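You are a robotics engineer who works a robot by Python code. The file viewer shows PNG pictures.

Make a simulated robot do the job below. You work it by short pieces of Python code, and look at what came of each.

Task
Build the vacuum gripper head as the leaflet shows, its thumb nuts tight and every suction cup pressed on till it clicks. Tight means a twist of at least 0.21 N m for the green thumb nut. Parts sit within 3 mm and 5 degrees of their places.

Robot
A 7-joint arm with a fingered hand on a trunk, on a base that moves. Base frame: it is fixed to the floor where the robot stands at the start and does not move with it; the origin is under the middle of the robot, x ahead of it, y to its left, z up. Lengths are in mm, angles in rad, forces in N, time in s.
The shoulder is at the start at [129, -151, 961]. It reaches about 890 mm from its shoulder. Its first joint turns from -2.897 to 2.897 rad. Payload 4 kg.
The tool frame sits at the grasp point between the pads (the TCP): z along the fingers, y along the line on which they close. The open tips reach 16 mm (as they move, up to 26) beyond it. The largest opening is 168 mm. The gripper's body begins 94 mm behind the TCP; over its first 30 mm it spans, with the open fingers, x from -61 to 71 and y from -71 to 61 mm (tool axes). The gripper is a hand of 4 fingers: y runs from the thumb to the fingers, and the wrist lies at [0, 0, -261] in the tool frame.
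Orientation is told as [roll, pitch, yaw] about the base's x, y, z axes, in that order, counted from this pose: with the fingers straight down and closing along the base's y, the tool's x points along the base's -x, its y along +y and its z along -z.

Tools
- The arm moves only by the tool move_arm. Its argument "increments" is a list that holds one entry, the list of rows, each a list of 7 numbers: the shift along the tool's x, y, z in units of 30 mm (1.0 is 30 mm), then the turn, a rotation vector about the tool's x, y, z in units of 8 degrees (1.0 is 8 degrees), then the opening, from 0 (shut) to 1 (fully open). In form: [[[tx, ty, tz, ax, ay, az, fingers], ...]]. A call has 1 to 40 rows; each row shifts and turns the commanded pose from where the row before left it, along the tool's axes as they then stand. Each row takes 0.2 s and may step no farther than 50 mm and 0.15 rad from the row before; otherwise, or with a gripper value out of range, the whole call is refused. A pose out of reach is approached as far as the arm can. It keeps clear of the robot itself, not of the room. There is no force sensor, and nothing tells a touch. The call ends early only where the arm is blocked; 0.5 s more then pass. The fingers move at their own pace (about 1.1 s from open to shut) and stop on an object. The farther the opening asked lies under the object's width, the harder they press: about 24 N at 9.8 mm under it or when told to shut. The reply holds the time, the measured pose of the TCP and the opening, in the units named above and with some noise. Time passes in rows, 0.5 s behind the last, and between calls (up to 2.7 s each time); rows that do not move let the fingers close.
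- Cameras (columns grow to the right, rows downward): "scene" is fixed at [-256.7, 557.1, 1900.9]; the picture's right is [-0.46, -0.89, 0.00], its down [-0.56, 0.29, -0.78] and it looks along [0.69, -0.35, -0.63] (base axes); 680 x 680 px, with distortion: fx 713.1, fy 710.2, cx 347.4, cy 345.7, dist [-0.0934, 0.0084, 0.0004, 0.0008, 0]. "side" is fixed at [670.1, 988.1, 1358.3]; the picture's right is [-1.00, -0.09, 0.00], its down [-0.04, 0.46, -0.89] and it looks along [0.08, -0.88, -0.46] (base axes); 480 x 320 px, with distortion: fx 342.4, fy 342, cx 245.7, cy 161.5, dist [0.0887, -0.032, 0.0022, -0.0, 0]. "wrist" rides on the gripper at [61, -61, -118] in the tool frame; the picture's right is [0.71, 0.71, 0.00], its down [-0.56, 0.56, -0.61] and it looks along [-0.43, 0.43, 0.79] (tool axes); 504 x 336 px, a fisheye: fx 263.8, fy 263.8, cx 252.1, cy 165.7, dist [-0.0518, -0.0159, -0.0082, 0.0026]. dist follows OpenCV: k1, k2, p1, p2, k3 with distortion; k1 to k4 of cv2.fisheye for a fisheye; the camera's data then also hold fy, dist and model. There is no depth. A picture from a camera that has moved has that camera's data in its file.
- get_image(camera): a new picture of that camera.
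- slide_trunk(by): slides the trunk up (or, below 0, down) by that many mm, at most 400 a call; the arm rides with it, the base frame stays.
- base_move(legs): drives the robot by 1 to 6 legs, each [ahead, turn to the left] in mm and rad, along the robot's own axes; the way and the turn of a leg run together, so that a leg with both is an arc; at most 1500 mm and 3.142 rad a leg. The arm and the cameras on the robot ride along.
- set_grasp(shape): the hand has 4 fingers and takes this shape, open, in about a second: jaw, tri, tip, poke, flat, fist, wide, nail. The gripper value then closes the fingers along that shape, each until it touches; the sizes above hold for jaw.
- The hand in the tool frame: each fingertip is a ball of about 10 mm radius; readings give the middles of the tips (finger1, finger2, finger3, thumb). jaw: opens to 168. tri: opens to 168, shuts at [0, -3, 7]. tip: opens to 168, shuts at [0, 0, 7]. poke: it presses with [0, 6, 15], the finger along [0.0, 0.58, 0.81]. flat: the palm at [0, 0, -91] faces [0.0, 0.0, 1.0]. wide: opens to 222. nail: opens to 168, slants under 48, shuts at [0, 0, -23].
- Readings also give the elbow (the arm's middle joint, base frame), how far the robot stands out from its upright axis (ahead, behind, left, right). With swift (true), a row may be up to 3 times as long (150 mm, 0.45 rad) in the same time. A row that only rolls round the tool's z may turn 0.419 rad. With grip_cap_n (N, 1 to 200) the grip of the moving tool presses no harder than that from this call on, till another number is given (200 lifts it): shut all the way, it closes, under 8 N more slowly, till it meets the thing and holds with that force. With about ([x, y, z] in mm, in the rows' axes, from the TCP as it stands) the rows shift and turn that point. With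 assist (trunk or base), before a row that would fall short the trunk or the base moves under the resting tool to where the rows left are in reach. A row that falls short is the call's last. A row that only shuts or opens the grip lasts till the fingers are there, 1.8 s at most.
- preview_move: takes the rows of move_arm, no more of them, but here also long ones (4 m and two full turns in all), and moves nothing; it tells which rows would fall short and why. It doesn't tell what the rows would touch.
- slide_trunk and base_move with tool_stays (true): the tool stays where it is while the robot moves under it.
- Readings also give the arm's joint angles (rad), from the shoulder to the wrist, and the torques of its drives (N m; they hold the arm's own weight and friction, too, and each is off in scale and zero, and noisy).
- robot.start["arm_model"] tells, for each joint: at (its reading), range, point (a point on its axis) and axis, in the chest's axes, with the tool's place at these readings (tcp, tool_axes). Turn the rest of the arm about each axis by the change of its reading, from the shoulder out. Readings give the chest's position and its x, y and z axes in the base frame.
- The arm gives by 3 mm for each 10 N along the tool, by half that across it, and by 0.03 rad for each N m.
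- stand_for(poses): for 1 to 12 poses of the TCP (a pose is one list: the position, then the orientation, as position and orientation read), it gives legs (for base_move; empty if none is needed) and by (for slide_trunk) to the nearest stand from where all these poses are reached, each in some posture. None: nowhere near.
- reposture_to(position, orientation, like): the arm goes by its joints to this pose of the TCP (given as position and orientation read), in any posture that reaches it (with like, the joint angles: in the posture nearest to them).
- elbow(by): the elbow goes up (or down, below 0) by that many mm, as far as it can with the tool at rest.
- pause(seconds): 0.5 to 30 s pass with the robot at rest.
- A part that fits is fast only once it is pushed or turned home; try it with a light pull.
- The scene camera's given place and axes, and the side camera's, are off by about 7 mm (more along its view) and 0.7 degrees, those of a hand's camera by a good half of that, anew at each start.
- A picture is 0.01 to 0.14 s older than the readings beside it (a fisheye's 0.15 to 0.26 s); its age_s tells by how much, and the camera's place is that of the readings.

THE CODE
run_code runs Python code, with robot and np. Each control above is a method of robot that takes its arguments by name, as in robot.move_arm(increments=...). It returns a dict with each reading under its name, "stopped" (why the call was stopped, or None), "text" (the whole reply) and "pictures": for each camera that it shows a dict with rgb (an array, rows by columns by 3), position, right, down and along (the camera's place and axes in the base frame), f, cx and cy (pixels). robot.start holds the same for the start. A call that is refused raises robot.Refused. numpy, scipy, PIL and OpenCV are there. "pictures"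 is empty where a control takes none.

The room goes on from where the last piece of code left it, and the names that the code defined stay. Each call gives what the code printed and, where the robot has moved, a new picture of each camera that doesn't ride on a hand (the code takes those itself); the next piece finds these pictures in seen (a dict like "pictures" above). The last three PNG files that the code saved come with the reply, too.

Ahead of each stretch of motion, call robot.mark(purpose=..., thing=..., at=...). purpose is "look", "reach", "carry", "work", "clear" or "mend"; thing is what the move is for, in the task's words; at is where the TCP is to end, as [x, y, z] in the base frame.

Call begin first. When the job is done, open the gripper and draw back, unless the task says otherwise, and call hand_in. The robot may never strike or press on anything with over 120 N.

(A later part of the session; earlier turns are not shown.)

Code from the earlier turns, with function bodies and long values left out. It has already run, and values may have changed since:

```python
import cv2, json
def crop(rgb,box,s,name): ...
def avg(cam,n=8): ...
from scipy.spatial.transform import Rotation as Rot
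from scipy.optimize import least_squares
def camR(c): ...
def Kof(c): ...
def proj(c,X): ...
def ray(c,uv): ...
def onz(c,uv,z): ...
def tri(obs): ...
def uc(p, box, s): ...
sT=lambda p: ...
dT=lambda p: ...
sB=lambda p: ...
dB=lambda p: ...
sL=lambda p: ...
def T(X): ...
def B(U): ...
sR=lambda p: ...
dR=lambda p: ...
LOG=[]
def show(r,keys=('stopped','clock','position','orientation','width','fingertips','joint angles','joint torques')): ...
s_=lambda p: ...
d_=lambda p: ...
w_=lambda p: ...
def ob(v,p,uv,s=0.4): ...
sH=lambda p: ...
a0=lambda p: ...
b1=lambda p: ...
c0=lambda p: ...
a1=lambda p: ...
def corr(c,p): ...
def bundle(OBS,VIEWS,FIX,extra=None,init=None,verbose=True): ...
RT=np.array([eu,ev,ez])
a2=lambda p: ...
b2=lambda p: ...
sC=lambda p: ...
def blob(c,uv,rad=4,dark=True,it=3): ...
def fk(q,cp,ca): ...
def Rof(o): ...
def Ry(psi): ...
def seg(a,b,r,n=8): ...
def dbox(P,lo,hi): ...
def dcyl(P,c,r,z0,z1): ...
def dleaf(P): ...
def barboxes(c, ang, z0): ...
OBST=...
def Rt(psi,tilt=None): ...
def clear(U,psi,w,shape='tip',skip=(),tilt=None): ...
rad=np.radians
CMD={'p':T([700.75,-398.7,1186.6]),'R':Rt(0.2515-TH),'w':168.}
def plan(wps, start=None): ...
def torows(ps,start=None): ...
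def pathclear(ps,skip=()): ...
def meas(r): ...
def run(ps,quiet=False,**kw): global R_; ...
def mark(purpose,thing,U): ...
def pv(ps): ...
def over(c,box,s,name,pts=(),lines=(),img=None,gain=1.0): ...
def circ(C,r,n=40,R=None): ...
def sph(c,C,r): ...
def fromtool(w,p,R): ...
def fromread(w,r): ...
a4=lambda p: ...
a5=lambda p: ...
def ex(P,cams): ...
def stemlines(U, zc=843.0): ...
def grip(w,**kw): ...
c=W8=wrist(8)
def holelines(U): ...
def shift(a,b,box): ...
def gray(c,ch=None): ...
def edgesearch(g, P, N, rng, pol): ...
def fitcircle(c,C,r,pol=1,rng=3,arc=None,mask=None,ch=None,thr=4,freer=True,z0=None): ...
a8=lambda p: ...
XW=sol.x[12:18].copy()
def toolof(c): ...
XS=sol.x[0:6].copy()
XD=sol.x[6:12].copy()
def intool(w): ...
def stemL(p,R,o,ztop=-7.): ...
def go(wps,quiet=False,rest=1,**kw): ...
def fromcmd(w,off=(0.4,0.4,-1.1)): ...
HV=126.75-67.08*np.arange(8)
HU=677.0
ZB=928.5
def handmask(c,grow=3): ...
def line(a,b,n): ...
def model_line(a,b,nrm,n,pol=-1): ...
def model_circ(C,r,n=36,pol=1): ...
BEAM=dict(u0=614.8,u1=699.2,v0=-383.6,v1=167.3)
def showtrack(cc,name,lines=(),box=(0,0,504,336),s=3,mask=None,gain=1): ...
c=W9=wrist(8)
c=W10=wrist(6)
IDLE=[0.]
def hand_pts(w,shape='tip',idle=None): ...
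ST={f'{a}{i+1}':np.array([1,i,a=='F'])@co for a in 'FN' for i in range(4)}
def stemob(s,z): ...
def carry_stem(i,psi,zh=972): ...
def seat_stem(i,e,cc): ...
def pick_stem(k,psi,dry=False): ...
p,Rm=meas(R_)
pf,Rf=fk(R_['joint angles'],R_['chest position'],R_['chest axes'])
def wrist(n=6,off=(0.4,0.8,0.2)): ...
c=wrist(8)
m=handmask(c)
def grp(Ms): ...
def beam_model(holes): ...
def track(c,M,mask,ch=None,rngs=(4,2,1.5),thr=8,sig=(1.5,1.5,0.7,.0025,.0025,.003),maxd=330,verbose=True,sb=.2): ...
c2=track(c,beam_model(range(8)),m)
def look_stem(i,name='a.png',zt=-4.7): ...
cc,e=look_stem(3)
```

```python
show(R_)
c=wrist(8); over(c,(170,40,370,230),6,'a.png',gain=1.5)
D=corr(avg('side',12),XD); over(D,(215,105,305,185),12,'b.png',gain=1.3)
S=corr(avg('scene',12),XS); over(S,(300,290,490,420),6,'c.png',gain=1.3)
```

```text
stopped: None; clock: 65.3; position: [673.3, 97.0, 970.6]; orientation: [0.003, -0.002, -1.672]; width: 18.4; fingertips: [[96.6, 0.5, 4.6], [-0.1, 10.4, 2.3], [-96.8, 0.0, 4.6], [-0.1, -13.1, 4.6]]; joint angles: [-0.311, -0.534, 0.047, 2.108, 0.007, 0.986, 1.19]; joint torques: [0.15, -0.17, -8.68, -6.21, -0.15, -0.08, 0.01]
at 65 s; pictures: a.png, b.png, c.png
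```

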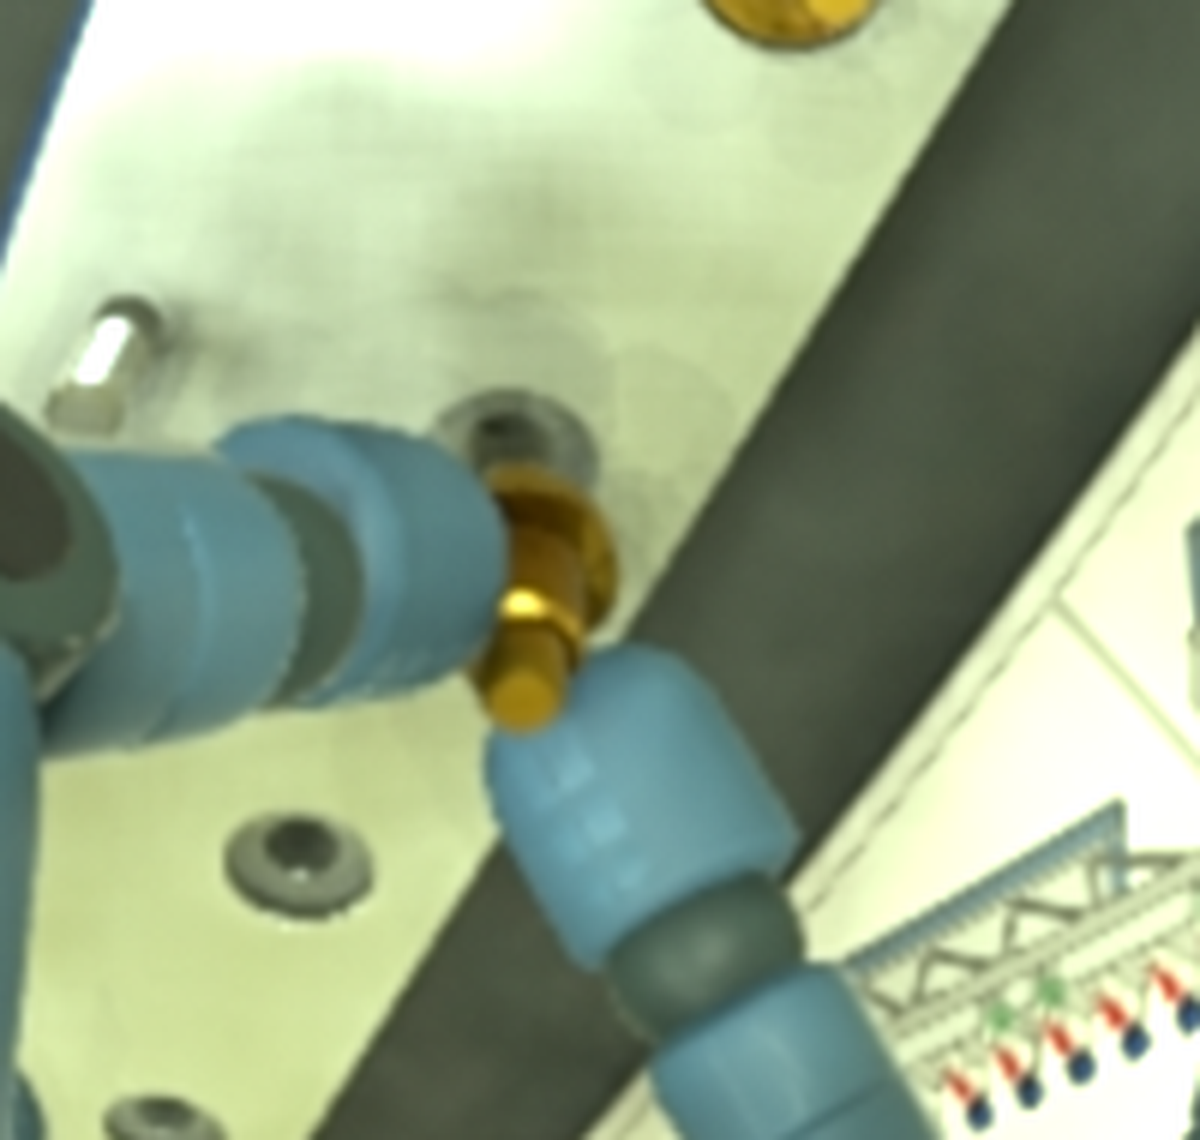

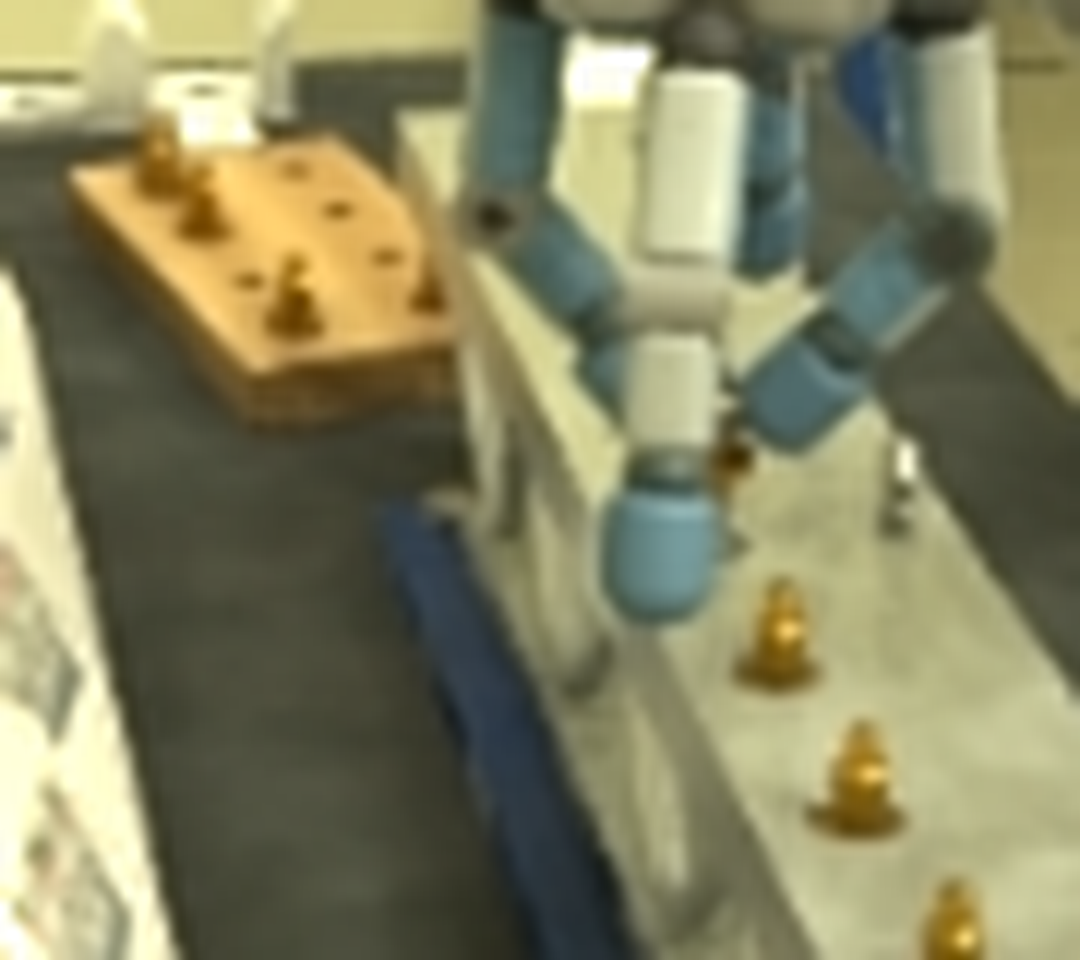

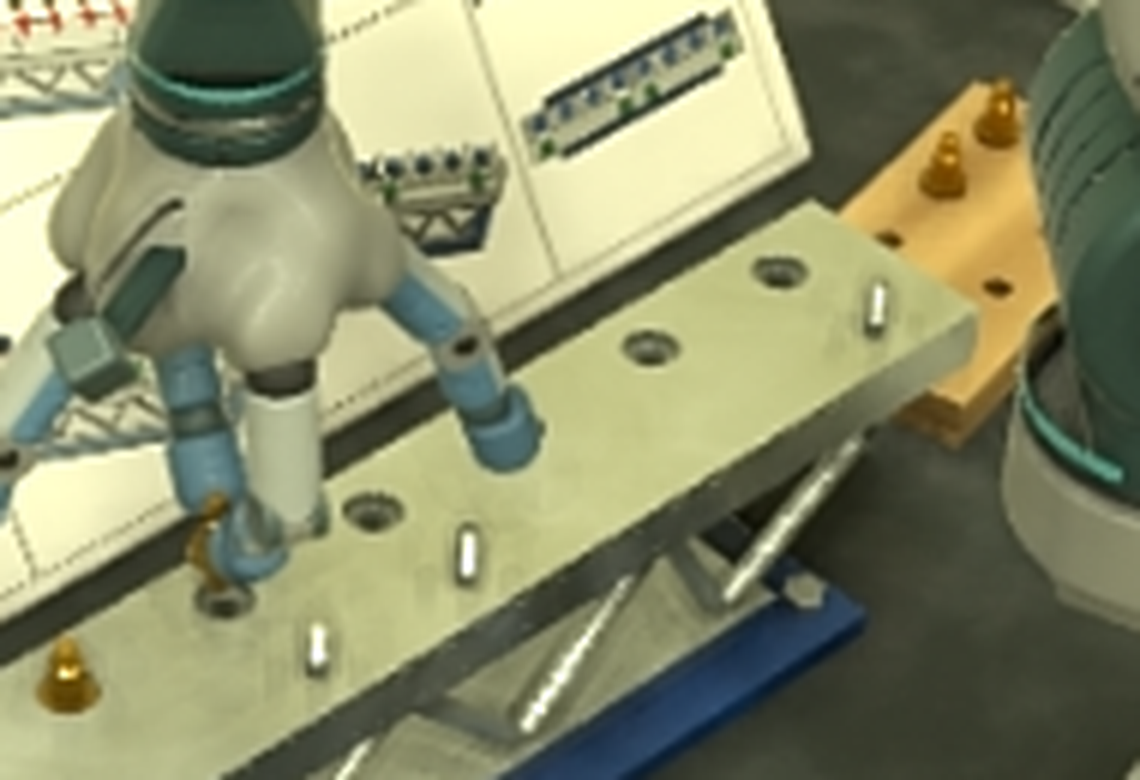

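```python
m=handmask(c); cv2.circle(m.view(np.uint8),(257,140),22,1,-1)
cc=track(c,beam_model(range(8)),m); ct=intool(c['raw'])
a6=lambda p:uc(p,(170,40),6)
p,Rw=toolof(cc)
X,e_=tri([(cc,a6((523,700))),(S,uc((218,503),(300,290),6))]); print('top by triangulation',Rw.T@(X-p),e_)
for zt in(-7,-4.7,-2.5,0):
    f=fitcircle(ct,onz(ct,a6((523,700)),zt)[0],3.2,pol=-1,rng=2,ch=(1,0,-1),arc=[(20,160)],freer=False)
    f2=fitcircle(ct,[f['C'][0],f['C'][1],zt+22.3],10,pol=1,rng=2,arc=[(310,40)],freer=False,thr=2)
    f3=fitcircle(ct,[f['C'][0],f['C'][1],zt+24.5],10,pol=-1,rng=2,ch=(1,0,-1),arc=[(270,40)],freer=False,thr=2)
    print(zt,f['C'],f2['C'],f3['C'])
def stemL(p,R,o,ztop=-7.):
    return [(circ(p+R@np.array([o[0],o[1],ztop+z]),rr),col) for z,rr,col in((0,3,(255,255,255)),(8.6,5.75,(0,255,255)),(22.3,10,(255,0,255)),(25.6,10,(255,0,255)),(41.5,4,(255,0,0)))]
zt=-4.7; o=fitcircle(ct,onz(ct,a6((523,700)),zt)[0],3.2,pol=-1,rng=2,ch=(1,0,-1),arc=[(20,160)],freer=False)['C'][:2]-[.2,.3]
L=stemL(p,Rw,o,zt)+[(circ(B([HU,HV[3],ZB]),10.6),(0,255,0))]
over(cc,(220,95,290,175),12,'a.png',lines=L,gain=1.6)
over(D,(262,130,292,165),28,'b.png',lines=L+stemlines((HU,HV[2],ZB-1.5)),gain=1.3)
over(S,(305,365,355,412),20,'c.png',lines=L+stemlines((HU,HV[2],ZB-1.5)),gain=1.3)
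```

```text
track n 201 med 0.09 vis-cmd [0.59 1.51 0.65] rot [-2.54 -0.19 -3.58] sd [0.14 0.1  0.23] bias [-0.08  0.05 -0.   -0.  ]
top by triangulation [1.35 1.67 1.02] [array([ 0.55, -1.04]), array([ 0.24, -0.23])]
-7 [ 4.61 -2.36 -7.  ] [ 3.3  -1.47 15.3 ] [ 3.57 -2.79 17.5 ]
-4.7 [ 3.42 -1.06 -4.7 ] [ 2.43 -0.3  17.6 ] [ 2.79 -1.8  19.8 ]
-2.5 [ 2.28  0.18 -2.5 ] [ 1.59  0.83 19.8 ] [ 2.04 -0.85 22.  ]
0 [ 0.98  1.59 -0.  ] [ 0.65  2.11 22.3 ] [ 1.19  0.24 24.5 ]
at 65 s; pictures: a.png, b.png, c.png
```

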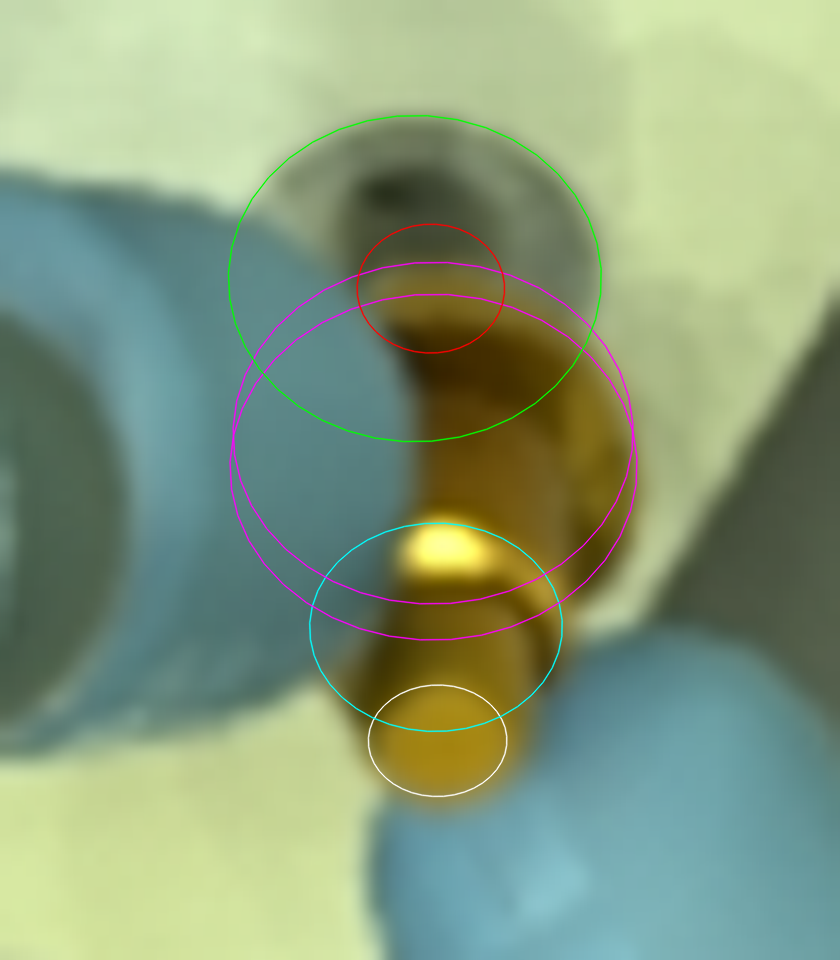

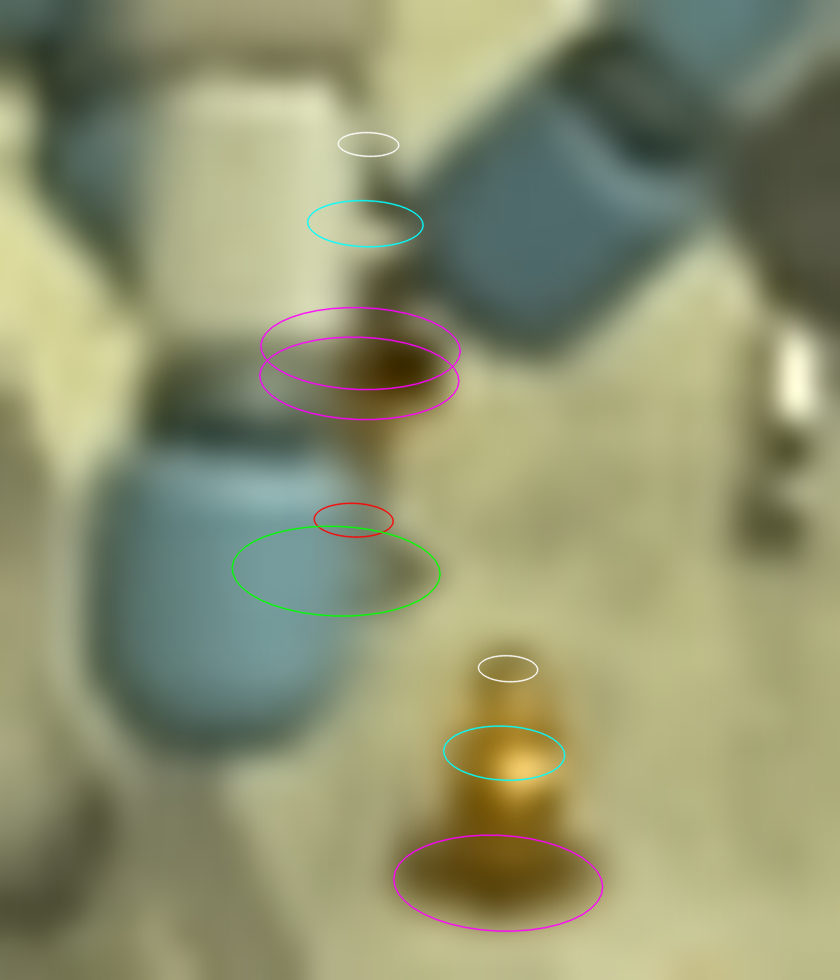

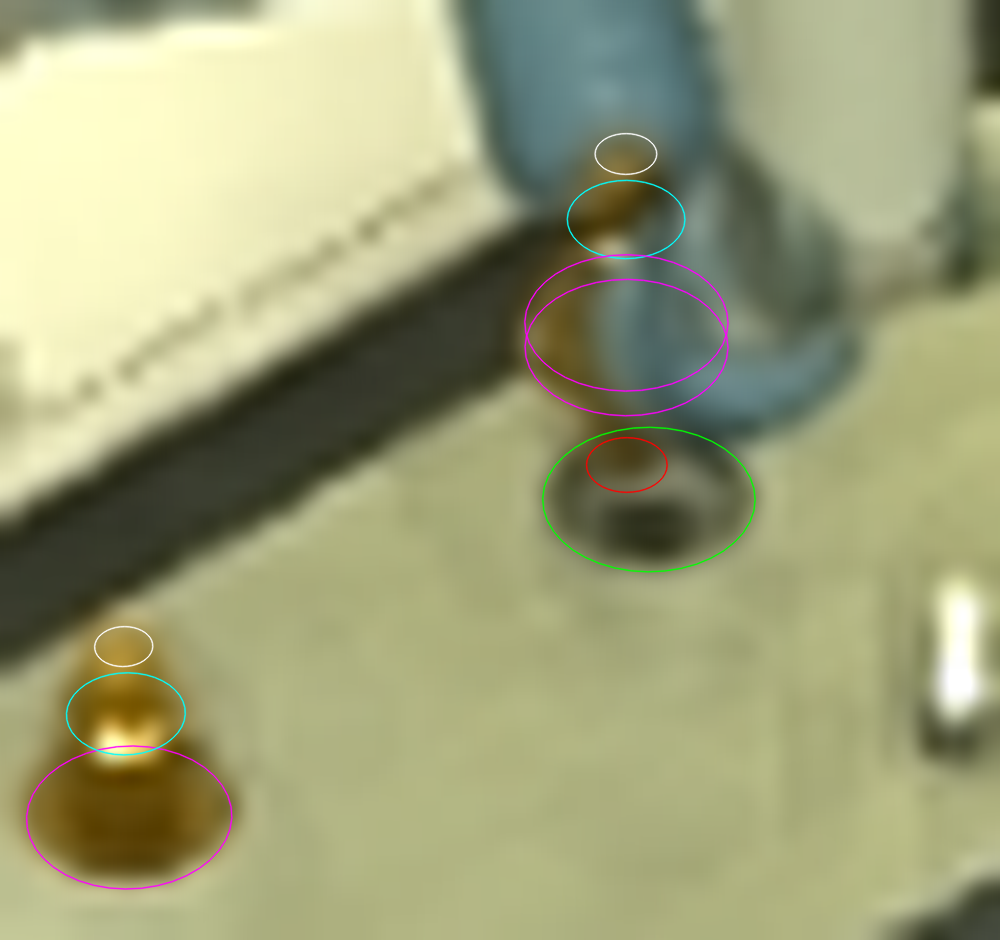

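```python
for x in LOG[-14:]:
    pf,Rf=fk(x['joint angles'],x['chest position'],x['chest axes'])
    print(x['clock'],T(x['position']),T(pf),x['joint angles'],x['joint torques'],x['width'],x['fingertips'][1],x['fingertips'][3])
print(ST)
e=cc['U']+cc['RT']@[2.1,-0.3,36.8]-[HU,HV[3],ZB]; print(e)
s=CMD['p']; h=s-[e[0],e[1],0]; t0=np.array(R_['joint torques'])
mark('carry','brass stem',(h[0],h[1],948))
go([dict(p=(h[0],h[1],s[2]-6),v=6),dict(p=(h[0],h[1],955),v=3.5)],rest=1)
print(np.array(R_['joint torques'])-t0)
c=wrist(6); m=handmask(c); cv2.circle(m.view(np.uint8),(257,140),22,1,-1); cc=track(c,beam_model(range(8)),m)
over(cc,(220,95,290,175),12,'a.png',lines=stemL(*toolof(cc),o,zt)+[(circ(B([HU,HV[3],ZB]),10.6),(0,255,0))],gain=1.6)
```

```text
26.6 [674.69 125.89 952.4 ] [674.6  124.36 953.54] [-0.649, -0.377, 0.56, 1.454, 0.0, 1.131, 1.459] [0.2, -0.28, -15.21, -6.6, -0.08, -0.08, 0.03] 5.8 [-0.3, 12.5, 7.0] [0.4, -13.2, 7.3]
27.3 [675.8  124.57 948.4 ] [675.51 124.03 948.94] [-0.648, -0.377, 0.567, 1.461, 0.002, 1.115, 1.457] [-0.56, -0.25, -12.9, -5.5, -0.07, -0.13, -0.07] 6.1 [-0.3, 12.5, 7.0] [0.4, -13.2, 7.3]
28.7 [675.78 124.89 946.2 ] [675.66 124.97 947.67] [-0.648, -0.377, 0.569, 1.461, 0.0, 1.112, 1.459] [-0.32, 0.05, -14.49, -6.66, 0.05, -0.08, -0.03] 30.3 [-0.3, 17.4, 3.4] [0.0, -20.2, 3.5]
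29.7 [676.65 125.07 985.2 ] [676.46 124.05 986.86] [-0.658, -0.361, 0.52, 1.398, 0.0, 1.223, 1.454] [-0.69, 0.25, -14.3, -7.2, 0.04, 0.08, -0.01] 29.7 [-0.5, 24.9, 6.9] [0.1, -24.6, 7.0]
35.8 [ 702.11 -576.78  862.  ] [ 701.26 -577.13  863.95] [0.705, -0.29, 0.262, 2.307, -0.005, 0.576, 0.246] [-0.31, 0.22, -9.56, -4.81, -0.07, 0.0, 0.01] 8.5 [0.1, 14.9, 6.6] [0.0, -11.3, 5.8]
41.0 [675.08  58.85 973.1 ] [676.35  58.   974.68] [-0.543, -0.436, 0.351, 1.698, 0.007, 1.091, 1.463] [-0.77, 0.47, -12.4, -6.95, -0.08, 0.06, 0.0] 8.5 [0.1, 12.5, 6.1] [0.0, -11.3, 5.8]
42.3 [673.9   59.46 949.1 ] [673.16  58.06 950.15] [-0.543, -0.443, 0.382, 1.744, 0.007, 1.016, 1.47] [-0.04, 0.11, -13.06, -6.31, -0.08, -0.07, -0.01] 8.5 [0.1, 12.5, 6.1] [0.0, -11.3, 5.8]
43.6 [673.92  59.56 949.5 ] [673.15  57.97 950.23] [-0.543, -0.443, 0.382, 1.744, 0.007, 1.016, 1.47] [-0.32, 0.1, -12.53, -6.45, -0.05, -0.04, -0.02] 24.7 [0.6, 20.6, 5.9] [0.4, -20.6, 5.9]
49.2 [ 732.07 -478.77  862.6 ] [ 731.51 -478.78  864.55] [0.501, -0.34, 0.23, 2.351, -0.002, 0.56, 0.293] [-0.35, 0.15, -8.92, -4.64, -0.06, 0.05, 0.0] 9.8 [-0.3, 13.4, 6.0] [0.2, -11.8, 6.5]
53.2 [674.61  -8.7  972.2 ] [675.03  -9.31 972.99] [-0.403, -0.524, 0.199, 1.918, -0.003, 1.025, 1.208] [0.0, -0.05, -10.83, -6.4, -0.17, -0.08, 0.0] 9.9 [-0.3, 13.4, 6.0] [0.2, -11.8, 6.5]
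54.6 [675.14  -9.04 948.  ] [675.02  -9.88 949.34] [-0.4, -0.527, 0.237, 1.958, -0.003, 0.946, 1.208] [-0.34, -0.07, -11.23, -6.06, -0.07, -0.11, -0.01] 9.7 [-0.4, 11.8, 5.7] [0.2, -11.8, 6.5]
56.0 [675.04  -9.02 948.3 ] [674.98  -9.93 949.38] [-0.4, -0.527, 0.237, 1.958, -0.003, 0.946, 1.208] [-0.29, 0.2, -10.5, -6.32, -0.05, 0.0, -0.01] 24.5 [0.6, 20.5, 5.9] [-0.2, -21.3, 5.5]
61.4 [ 681.45 -489.92  861.4 ] [ 682.24 -490.91  864.33] [0.574, -0.379, 0.115, 2.524, 0.0, 0.501, 0.293] [-0.42, 0.05, -7.25, -4.3, -0.1, 0.07, -0.02] 18.5 [-0.1, 10.4, 2.3] [-0.1, -13.1, 4.6]
65.3 [676.09 -75.09 970.6 ] [675.43 -75.51 973.62] [-0.311, -0.534, 0.047, 2.108, 0.007, 0.986, 1.19] [0.15, -0.17, -8.68, -6.21, -0.15, -0.08, 0.01] 18.4 [-0.1, 10.4, 2.3] [-0.1, -13.1, 4.6]
{'F1': array([ 752.1 , -565.65]), 'F2': array([ 742.78, -521.85]), 'F3': array([ 733.46, -478.06]), 'F4': array([ 724.13, -434.27]), 'N1': array([ 703.42, -576.44]), 'N2': array([ 694.1 , -532.64]), 'N3': array([ 684.78, -488.85]), 'N4': array([ 675.46, -445.06])}
[-0.13  2.13  7.34]
t=66.7 rows=6 cmd=[675.96 -77.98 955.  ] err=[-1.05 -0.11  0.2 ] rot=[-1.03 -2.82 -4.84] w=18.4 tips=[[96.6, 0.5, 4.6], [-0.1, 10.4, 2.3], [-96.8, 0.0, 4.6], [-0.1, -13.1, 4.6]] q=[-0.305, -0.536, 0.07, 2.147, 0.007, 0.923, 1.187] tq=[0.08, 0.23, -8.39, -6.08, -0.03, -0.06, -0.02] trunk=5.0
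[-0.07  0.4   0.29  0.13  0.12  0.02 -0.03]
track n 183 med 0.07 vis-cmd [0.11 0.55 0.31] rot [-1.23 -0.15 -3.43] sd [0.1  0.08 0.2 ] bias [-0.11  0.04 -0.    0.  ]
at 67 s; pictures: scene, side, a.png
```

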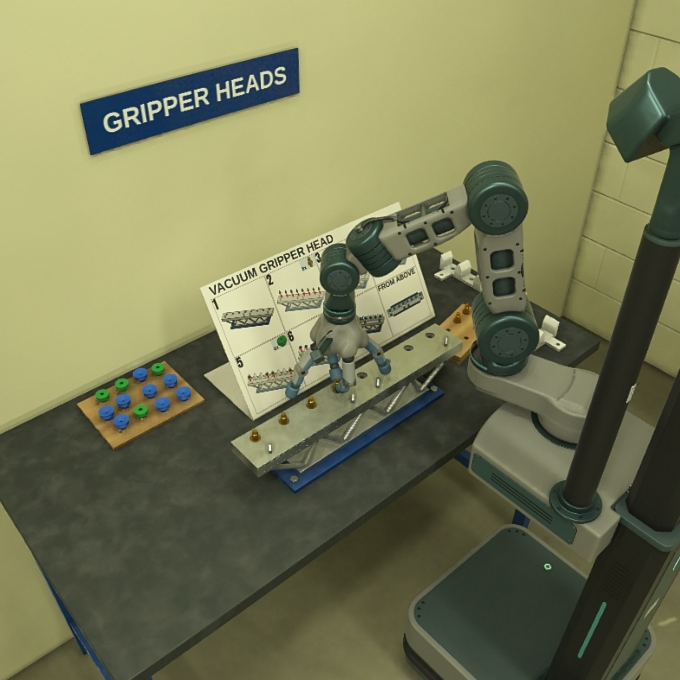

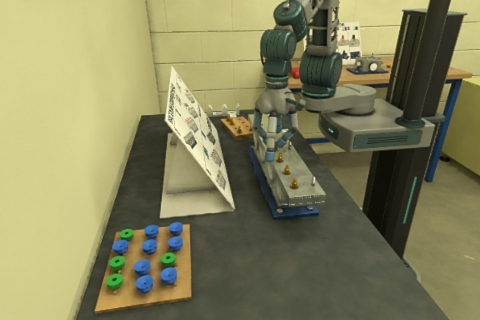

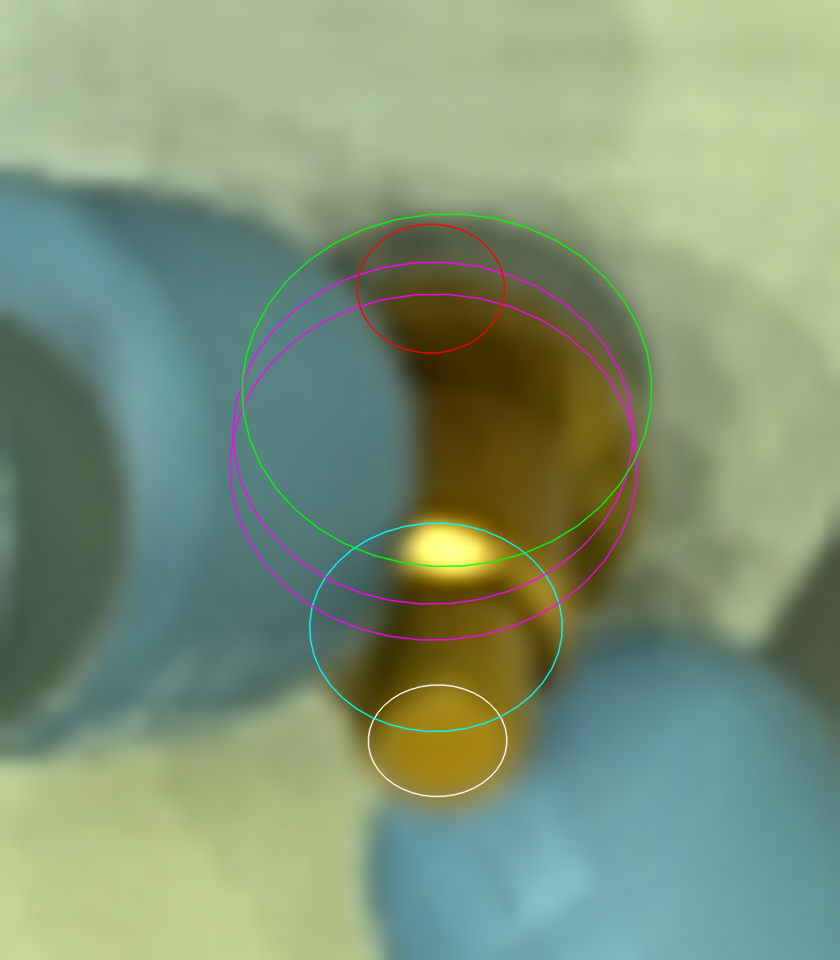

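```python
h=CMD['p']+[0.4,0.3,0]
go([dict(p=(h[0],h[1],948),v=5)],rest=0)
mark('clear','brass stem',(h[0],h[1],1000))
grip(24,quiet=True); OBST['p3']=stemob((HU,HV[3]),928)
ZG=861.3
def reach_stem(k,psi,zh=None):
    R=Rt(rad(psi)); g=np.r_[ST[k],ZG]+[0.3,0.3,0]-R@[0.,0.5,0]; OBST.pop(k,None)
    s=CMD['p']; IDLE[0]=0
    ps=plan([dict(p=(s[0],s[1],970),v=22),dict(p=(s[0],s[1],1000),b=25),dict(p=(g[0],g[1],1000),psi=rad(psi),b=60,w=28),dict(p=(g[0],g[1],890),v=40),dict(p=g,v=13,w=25)])
    pc=pathclear(ps[2:]); ps+=[dict(ps[-1])]; t=robot.preview_move(increments=[torows(ps)])['text']; print(k,'reach',len(ps),pc,t.split('\n')[0])
    assert pc[0]>1 and t.startswith('every')
    mark('reach','brass stem',g); run(ps)
def see_stem(name='a.png'):
    c=wrist(6,off=(0,0,-1)); ct=intool(c['raw']); zt=ZG-1-865.6
    f=fitcircle(ct,[0.3,0.6,zt],3.2,pol=-1,rng=3.5,ch=(1,0,-1),arc=[(20,160)],freer=False,thr=2)
    o=f['C'][:2] if f else np.zeros(2); print(' stem in tool frame',f and f['C'],R_['fingertips'])
    over(ct,(205,95,305,195),8,name,lines=stemL(np.zeros(3),np.eye(3),o,zt),gain=1.5)
    return o
reach_stem('F4',-118); o=see_stem()
S=corr(avg('scene',8),XS); over(S,(240,340,400,450),7,'b.png',gain=1.2)
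```

```text
t=67.6 rows=2 cmd=[676.36 -77.68 948.  ] err=[-0.97 -0.54 -0.9 ] rot=[-1.03 -2.82 -4.84] w=18.4 tips=[[96.6, 0.5, 4.6], [-0.1, 10.4, 2.3], [-96.8, 0.0, 4.6], [-0.1, -13.1, 4.6]] q=[-0.305, -0.534, 0.087, 2.155, 0.005, 0.897, 1.187] tq=[0.12, -0.24, -8.87, -6.01, -0.01, -0.1, 0.02] trunk=5.0
F4 reach 16 (13.8, 'beam', 10) every row is in reach
t=72.5 rows=16 cmd=[ 723.99 -433.73  861.3 ] err=[-0.75 -0.59  0.3 ] rot=[ 0.12  4.47 -2.22] w=24.3 tips=[[124.2, 1.1, -13.0], [-0.4, 21.3, 6.4], [-124.1, -0.6, -12.8], [-0.3, -22.1, 7.6]] q=[0.424, -0.379, 0.19, 2.419, 0.0, 0.536, 0.445] tq=[-0.52, 0.09, -8.49, -4.51, -0.08, 0.03, 0.01] trunk=5.0
 stem in tool frame [ 1.09  0.35 -5.3 ] [[124.2, 1.1, -13.0], [-0.4, 21.3, 6.4], [-124.1, -0.6, -12.8], [-0.3, -22.1, 7.6]]
at 72 s; pictures: scene, side, a.png, b.png
```

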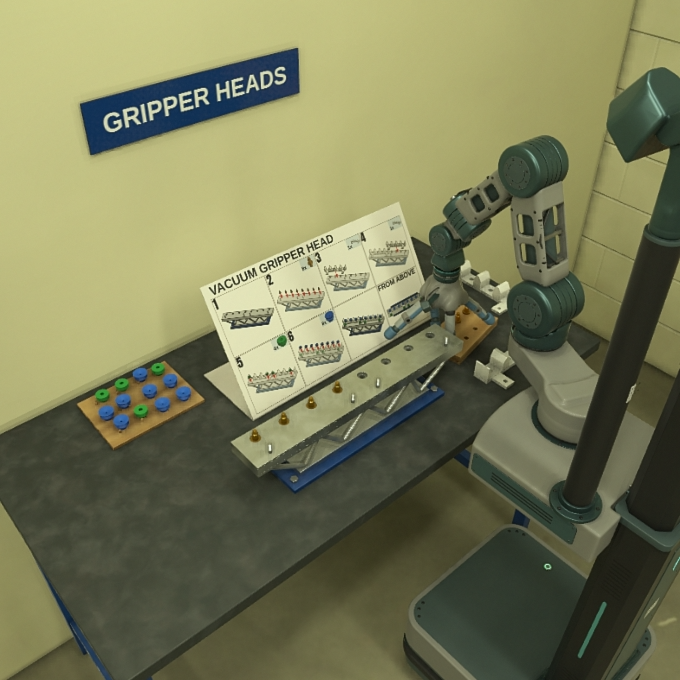

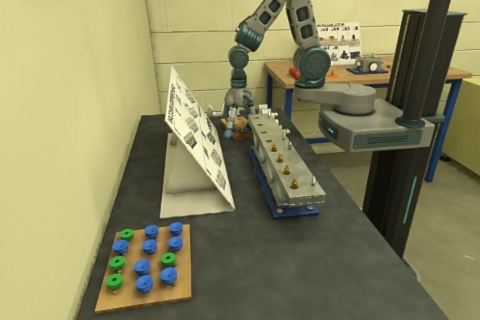

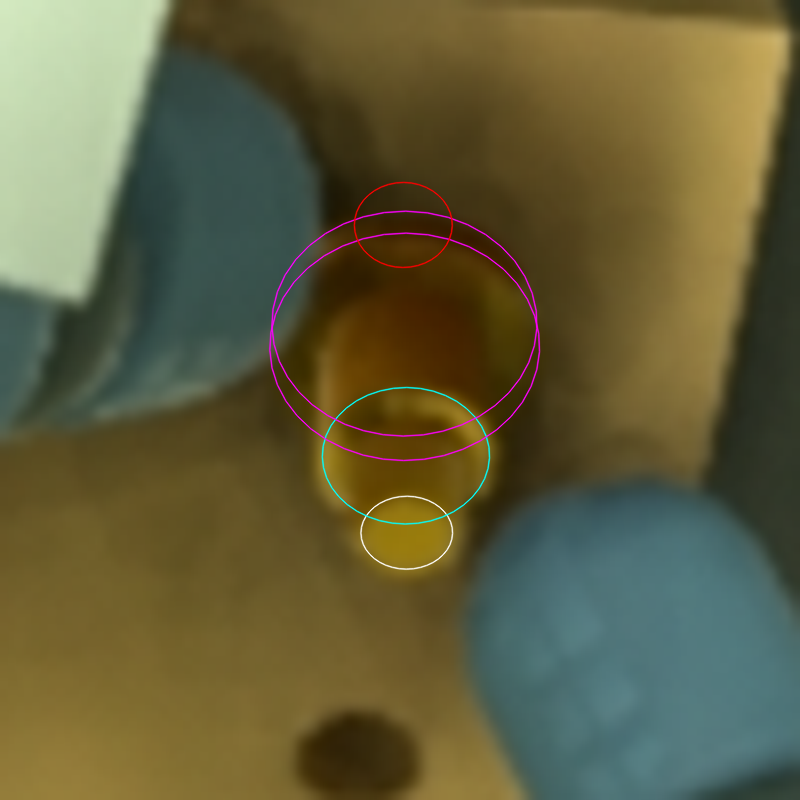

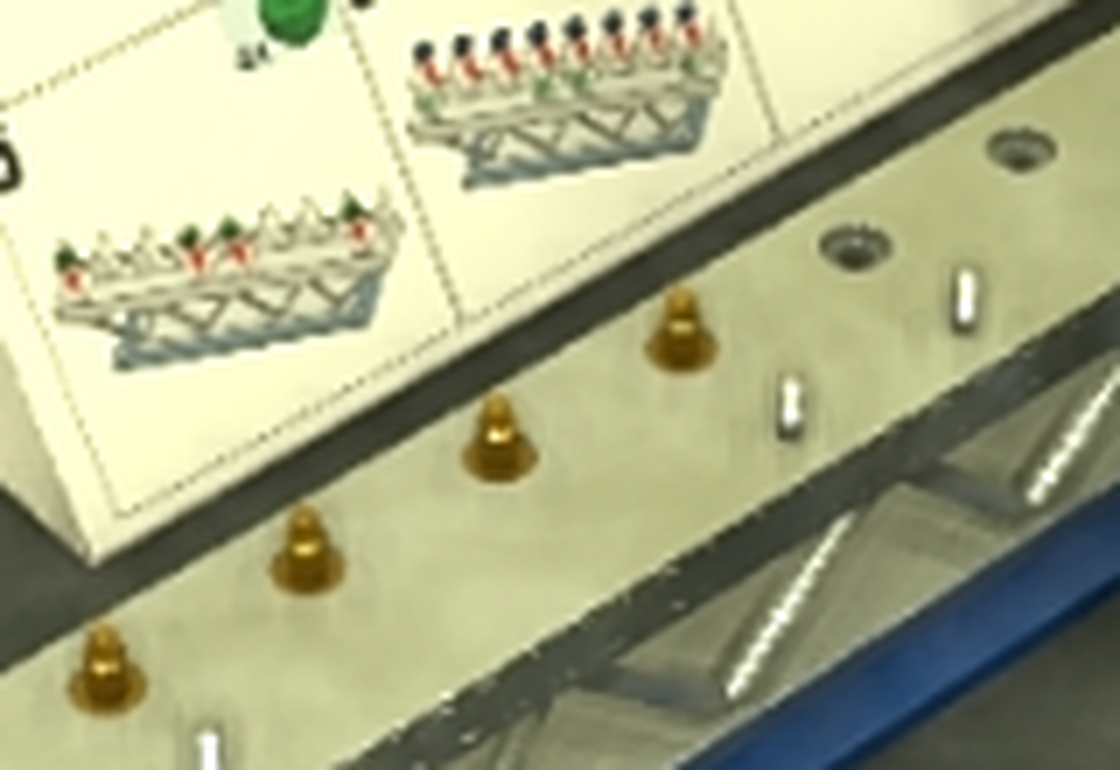

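```python
def pinch_stem(o):
    d=np.array([o[0]-0.2,o[1]-0.5,0]); ps=[]
    if np.hypot(*d[:2])>0.8: ps.append(dict(p=CMD['p']+CMD['R']@d,R=CMD['R'],w=CMD['w']-3.5))
    l=ps[-1] if ps else CMD
    ps.append(dict(p=l['p'].copy(),R=l['R'],w=0))
    run(ps,quiet=True,grip_cap_n=12); print(' gripped w',R_['width'],'err',meas(R_)[0]-CMD['p'],R_['fingertips'])
def carry_stem(i,psi,zh=972):
    s=CMD['p']; R=Rt(rad(psi)); h=np.array([HU,HV[i],zh])-[0.1,0.9,0]-R@[0.8,1.2,0]
    ps=plan([dict(p=s+[0,0,20],v=9),dict(p=(s[0],s[1],1008),b=40),dict(p=(h[0],h[1],1008),psi=rad(psi),b=30),dict(p=h,v=20)])
    IDLE[0]=1; pc=pathclear(ps[3:]); IDLE[0]=0
    ps+=[dict(ps[-1])]; t=robot.preview_move(increments=[torows(ps)])['text']; print(' carry',len(ps),pc,t.split('\n')[0]); assert pc[0]>1 and t.startswith('every')
    mark('carry','brass stem',(h[0],h[1],948)); run(ps)
pinch_stem(o); carry_stem(4,-122); cc,e=look_stem(4,zt=-5.4)
```

```text
gripped w 8.8 err [-1.01 -1.35 -0.8 ] [[119.0, 0.0, -8.9], [0.0, 13.7, 5.9], [-120.0, -0.1, -8.9], [0.0, -11.4, 6.2]]
 carry 15 (21.1, 'stud4', 10) every row is in reach
t=77.1 rows=15 cmd=[ 675.46 -142.51  972.  ] err=[-0.73  0.    0.2 ] rot=[-2.33  3.82  0.6 ] w=8.8 tips=[[96.9, -0.5, 5.1], [0.0, 13.7, 5.9], [-96.7, -0.1, 4.7], [0.0, -11.4, 6.2]] q=[-0.237, -0.471, -0.099, 2.271, -0.002, 0.976, 1.264] tq=[-0.34, -0.15, -6.9, -6.19, -0.12, -0.08, 0.06] trunk=5.0
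track n 223 med 0.08 vis-cmd [0.34 0.91 2.76] rot [-5.48  0.32  2.13] sd [0.13 0.1  0.23] bias [-0.24  0.07 -0.    0.  ]
 w 8.8 top [-0.39  2.03 -5.4 ] 30 chk (np.float64(0.8808416099772449), array([ 0.62, -1.75])) pin-hole [-0.06 -1.65 10.16]
at 77 s; pictures: scene, side, a.png
```

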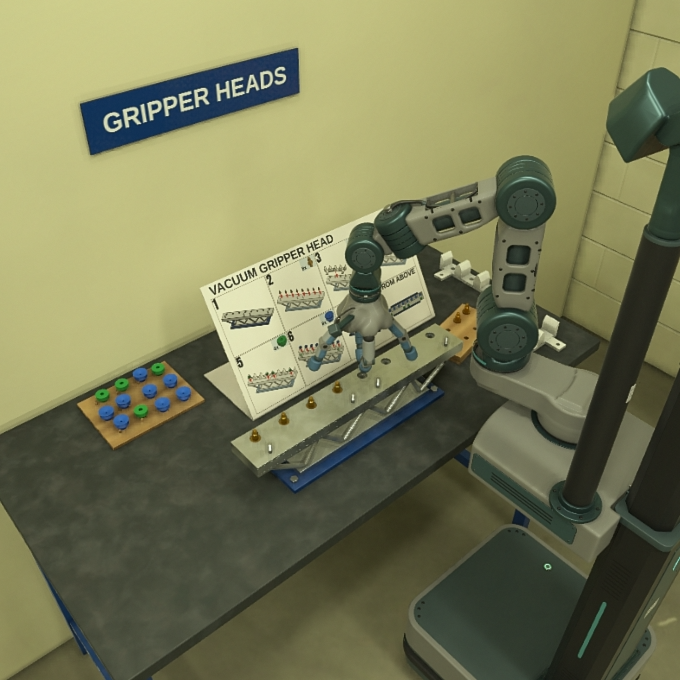

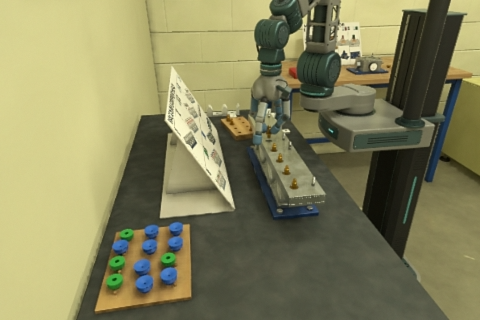

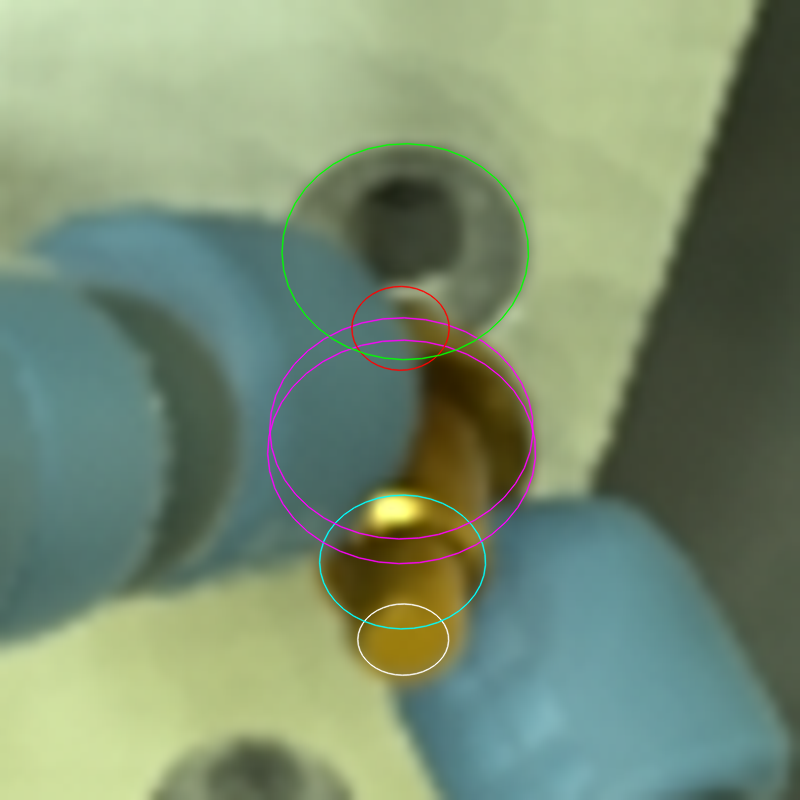

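```python
seat_stem(4,np.array([0.1,-2.0,0]),cc)
reach_stem('N4',-137); o=see_stem(); over(wrist(4),(0,0,504,336),2.5,'b.png')
```

```text
seated err [ 0.26 -0.57  0.1 ] dtq [-0.01  0.15  0.05  0.34 -0.04 -0.02 -0.09] w 8.8 [[96.9, -0.5, 5.1], [0.0, 13.7, 5.9], [-96.7, -0.1, 4.7], [0.0, -11.4, 6.2]]
N4 reach 15 (10.5, 'barA', 11) every row is in reach
t=83.2 rows=15 cmd=[ 675.42 -444.39  861.3 ] err=[-0.31 -0.28  0.6 ] rot=[ 2.05 -2.19  2.4 ] w=23.3 tips=[[124.1, 0.8, -11.6], [-0.6, 22.0, 7.2], [-124.6, -0.5, -13.2], [0.1, -21.5, 7.0]] q=[0.599, -0.607, 0.093, 2.56, -0.003, 0.489, 0.826] tq=[-0.67, 0.19, -6.95, -3.94, -0.16, -0.06, -0.02] trunk=5.0
 stem in tool frame [-0.25 -0.55 -5.3 ] [[124.1, 0.8, -11.6], [-0.6, 22.0, 7.2], [-124.6, -0.5, -13.2], [0.1, -21.5, 7.0]]
at 83 s; pictures: scene, side, a.png, b.png
```

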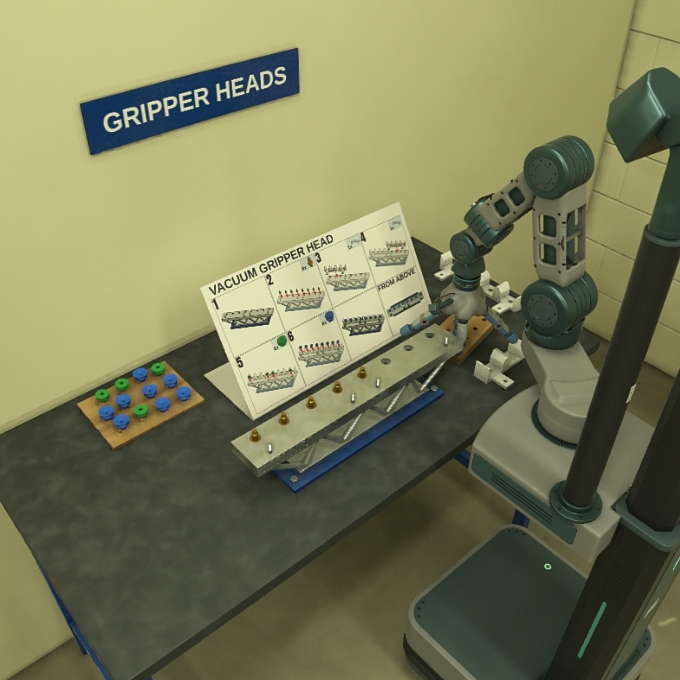

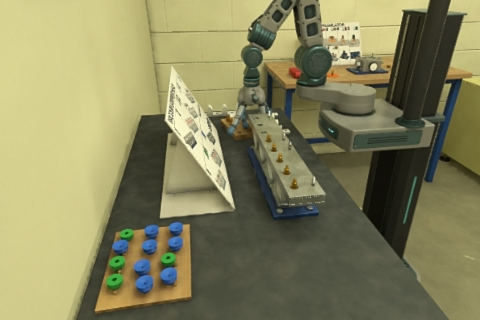

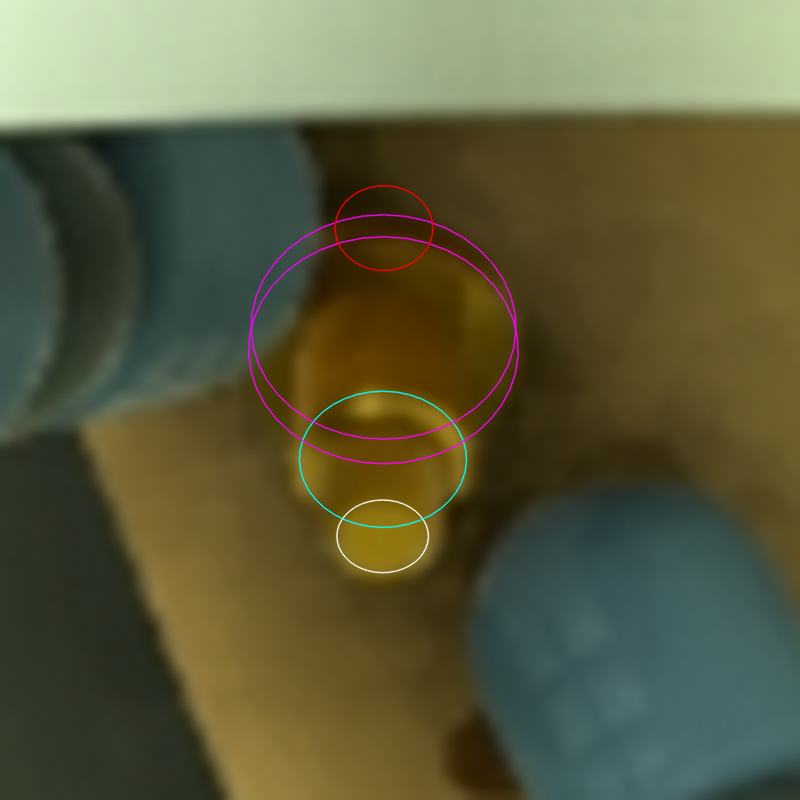

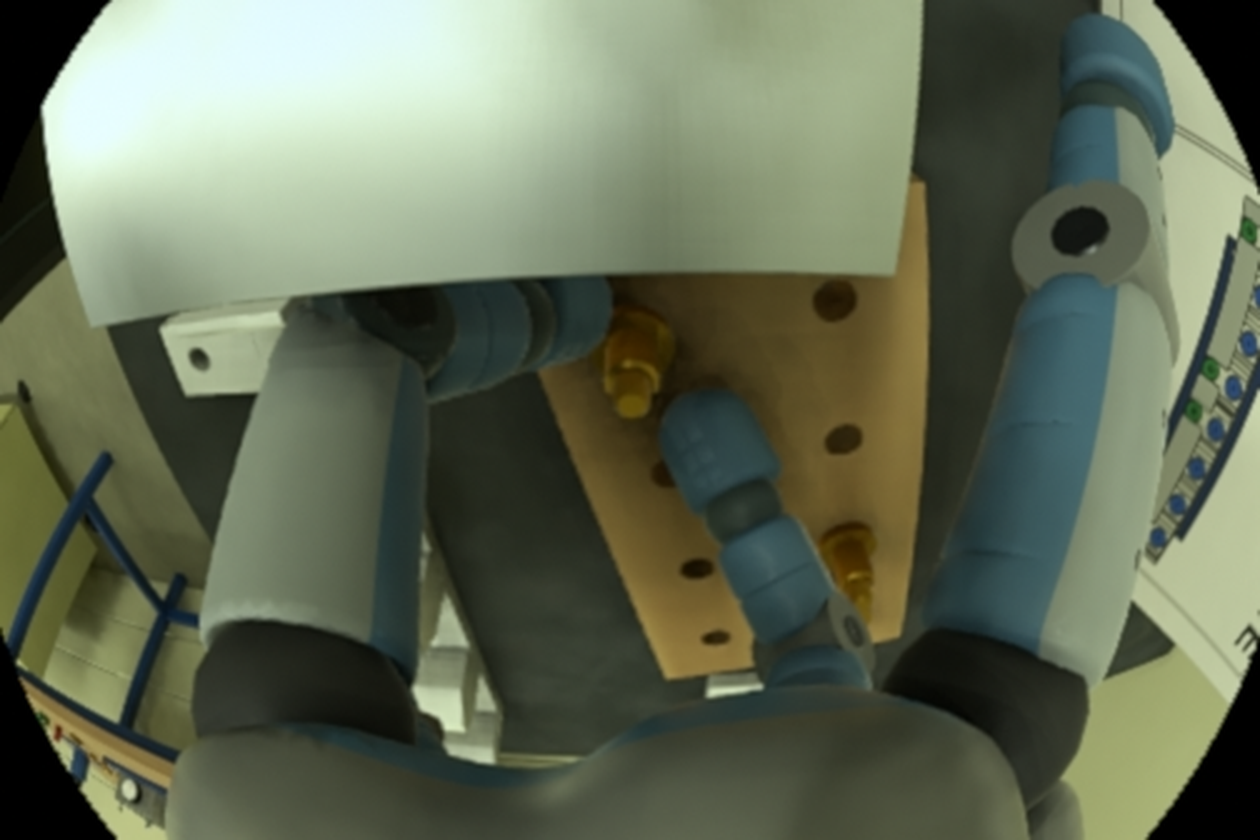

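```python
pinch_stem(o*0.7+[0.06,0.15]); carry_stem(5,-122); cc,e=look_stem(5,zt=-5.4)
```

```text
gripped w 6.2 err [-0.36 -0.06  0.5 ] [[113.0, 0.0, -3.5], [0.0, 13.2, 6.7], [-111.6, 0.2, -3.0], [0.2, -11.7, 7.6]]
 carry 14 (25.5, 'beam', 9) every row is in reach
t=88.0 rows=14 cmd=[ 675.46 -209.59  972.  ] err=[-0.48 -1.68  0.3 ] rot=[-4.13 -0.96  0.61] w=5.7 tips=[[97.9, -0.2, 5.1], [0.0, 13.2, 6.7], [-98.2, -0.3, 5.5], [0.2, -11.7, 7.6]] q=[0.232, -0.974, -0.079, 2.248, 0.007, 0.974, 1.293] tq=[-0.45, 0.07, -7.14, -6.56, -0.11, -0.05, 0.01] trunk=5.0
track n 198 med 0.08 vis-cmd [ 0.11 -0.46  0.04] rot [-2.97 -0.07  2.24] sd [0.13 0.1  0.23] bias [-0.06  0.05 -0.    0.06]
 w 5.7 top [ 0.12  2.1  -5.4 ] 30 chk (np.float64(1.354297199728335), array([ 0.5 , -1.23])) pin-hole [ 0.06 -2.53  7.45]
at 88 s; pictures: scene, side, a.png
```

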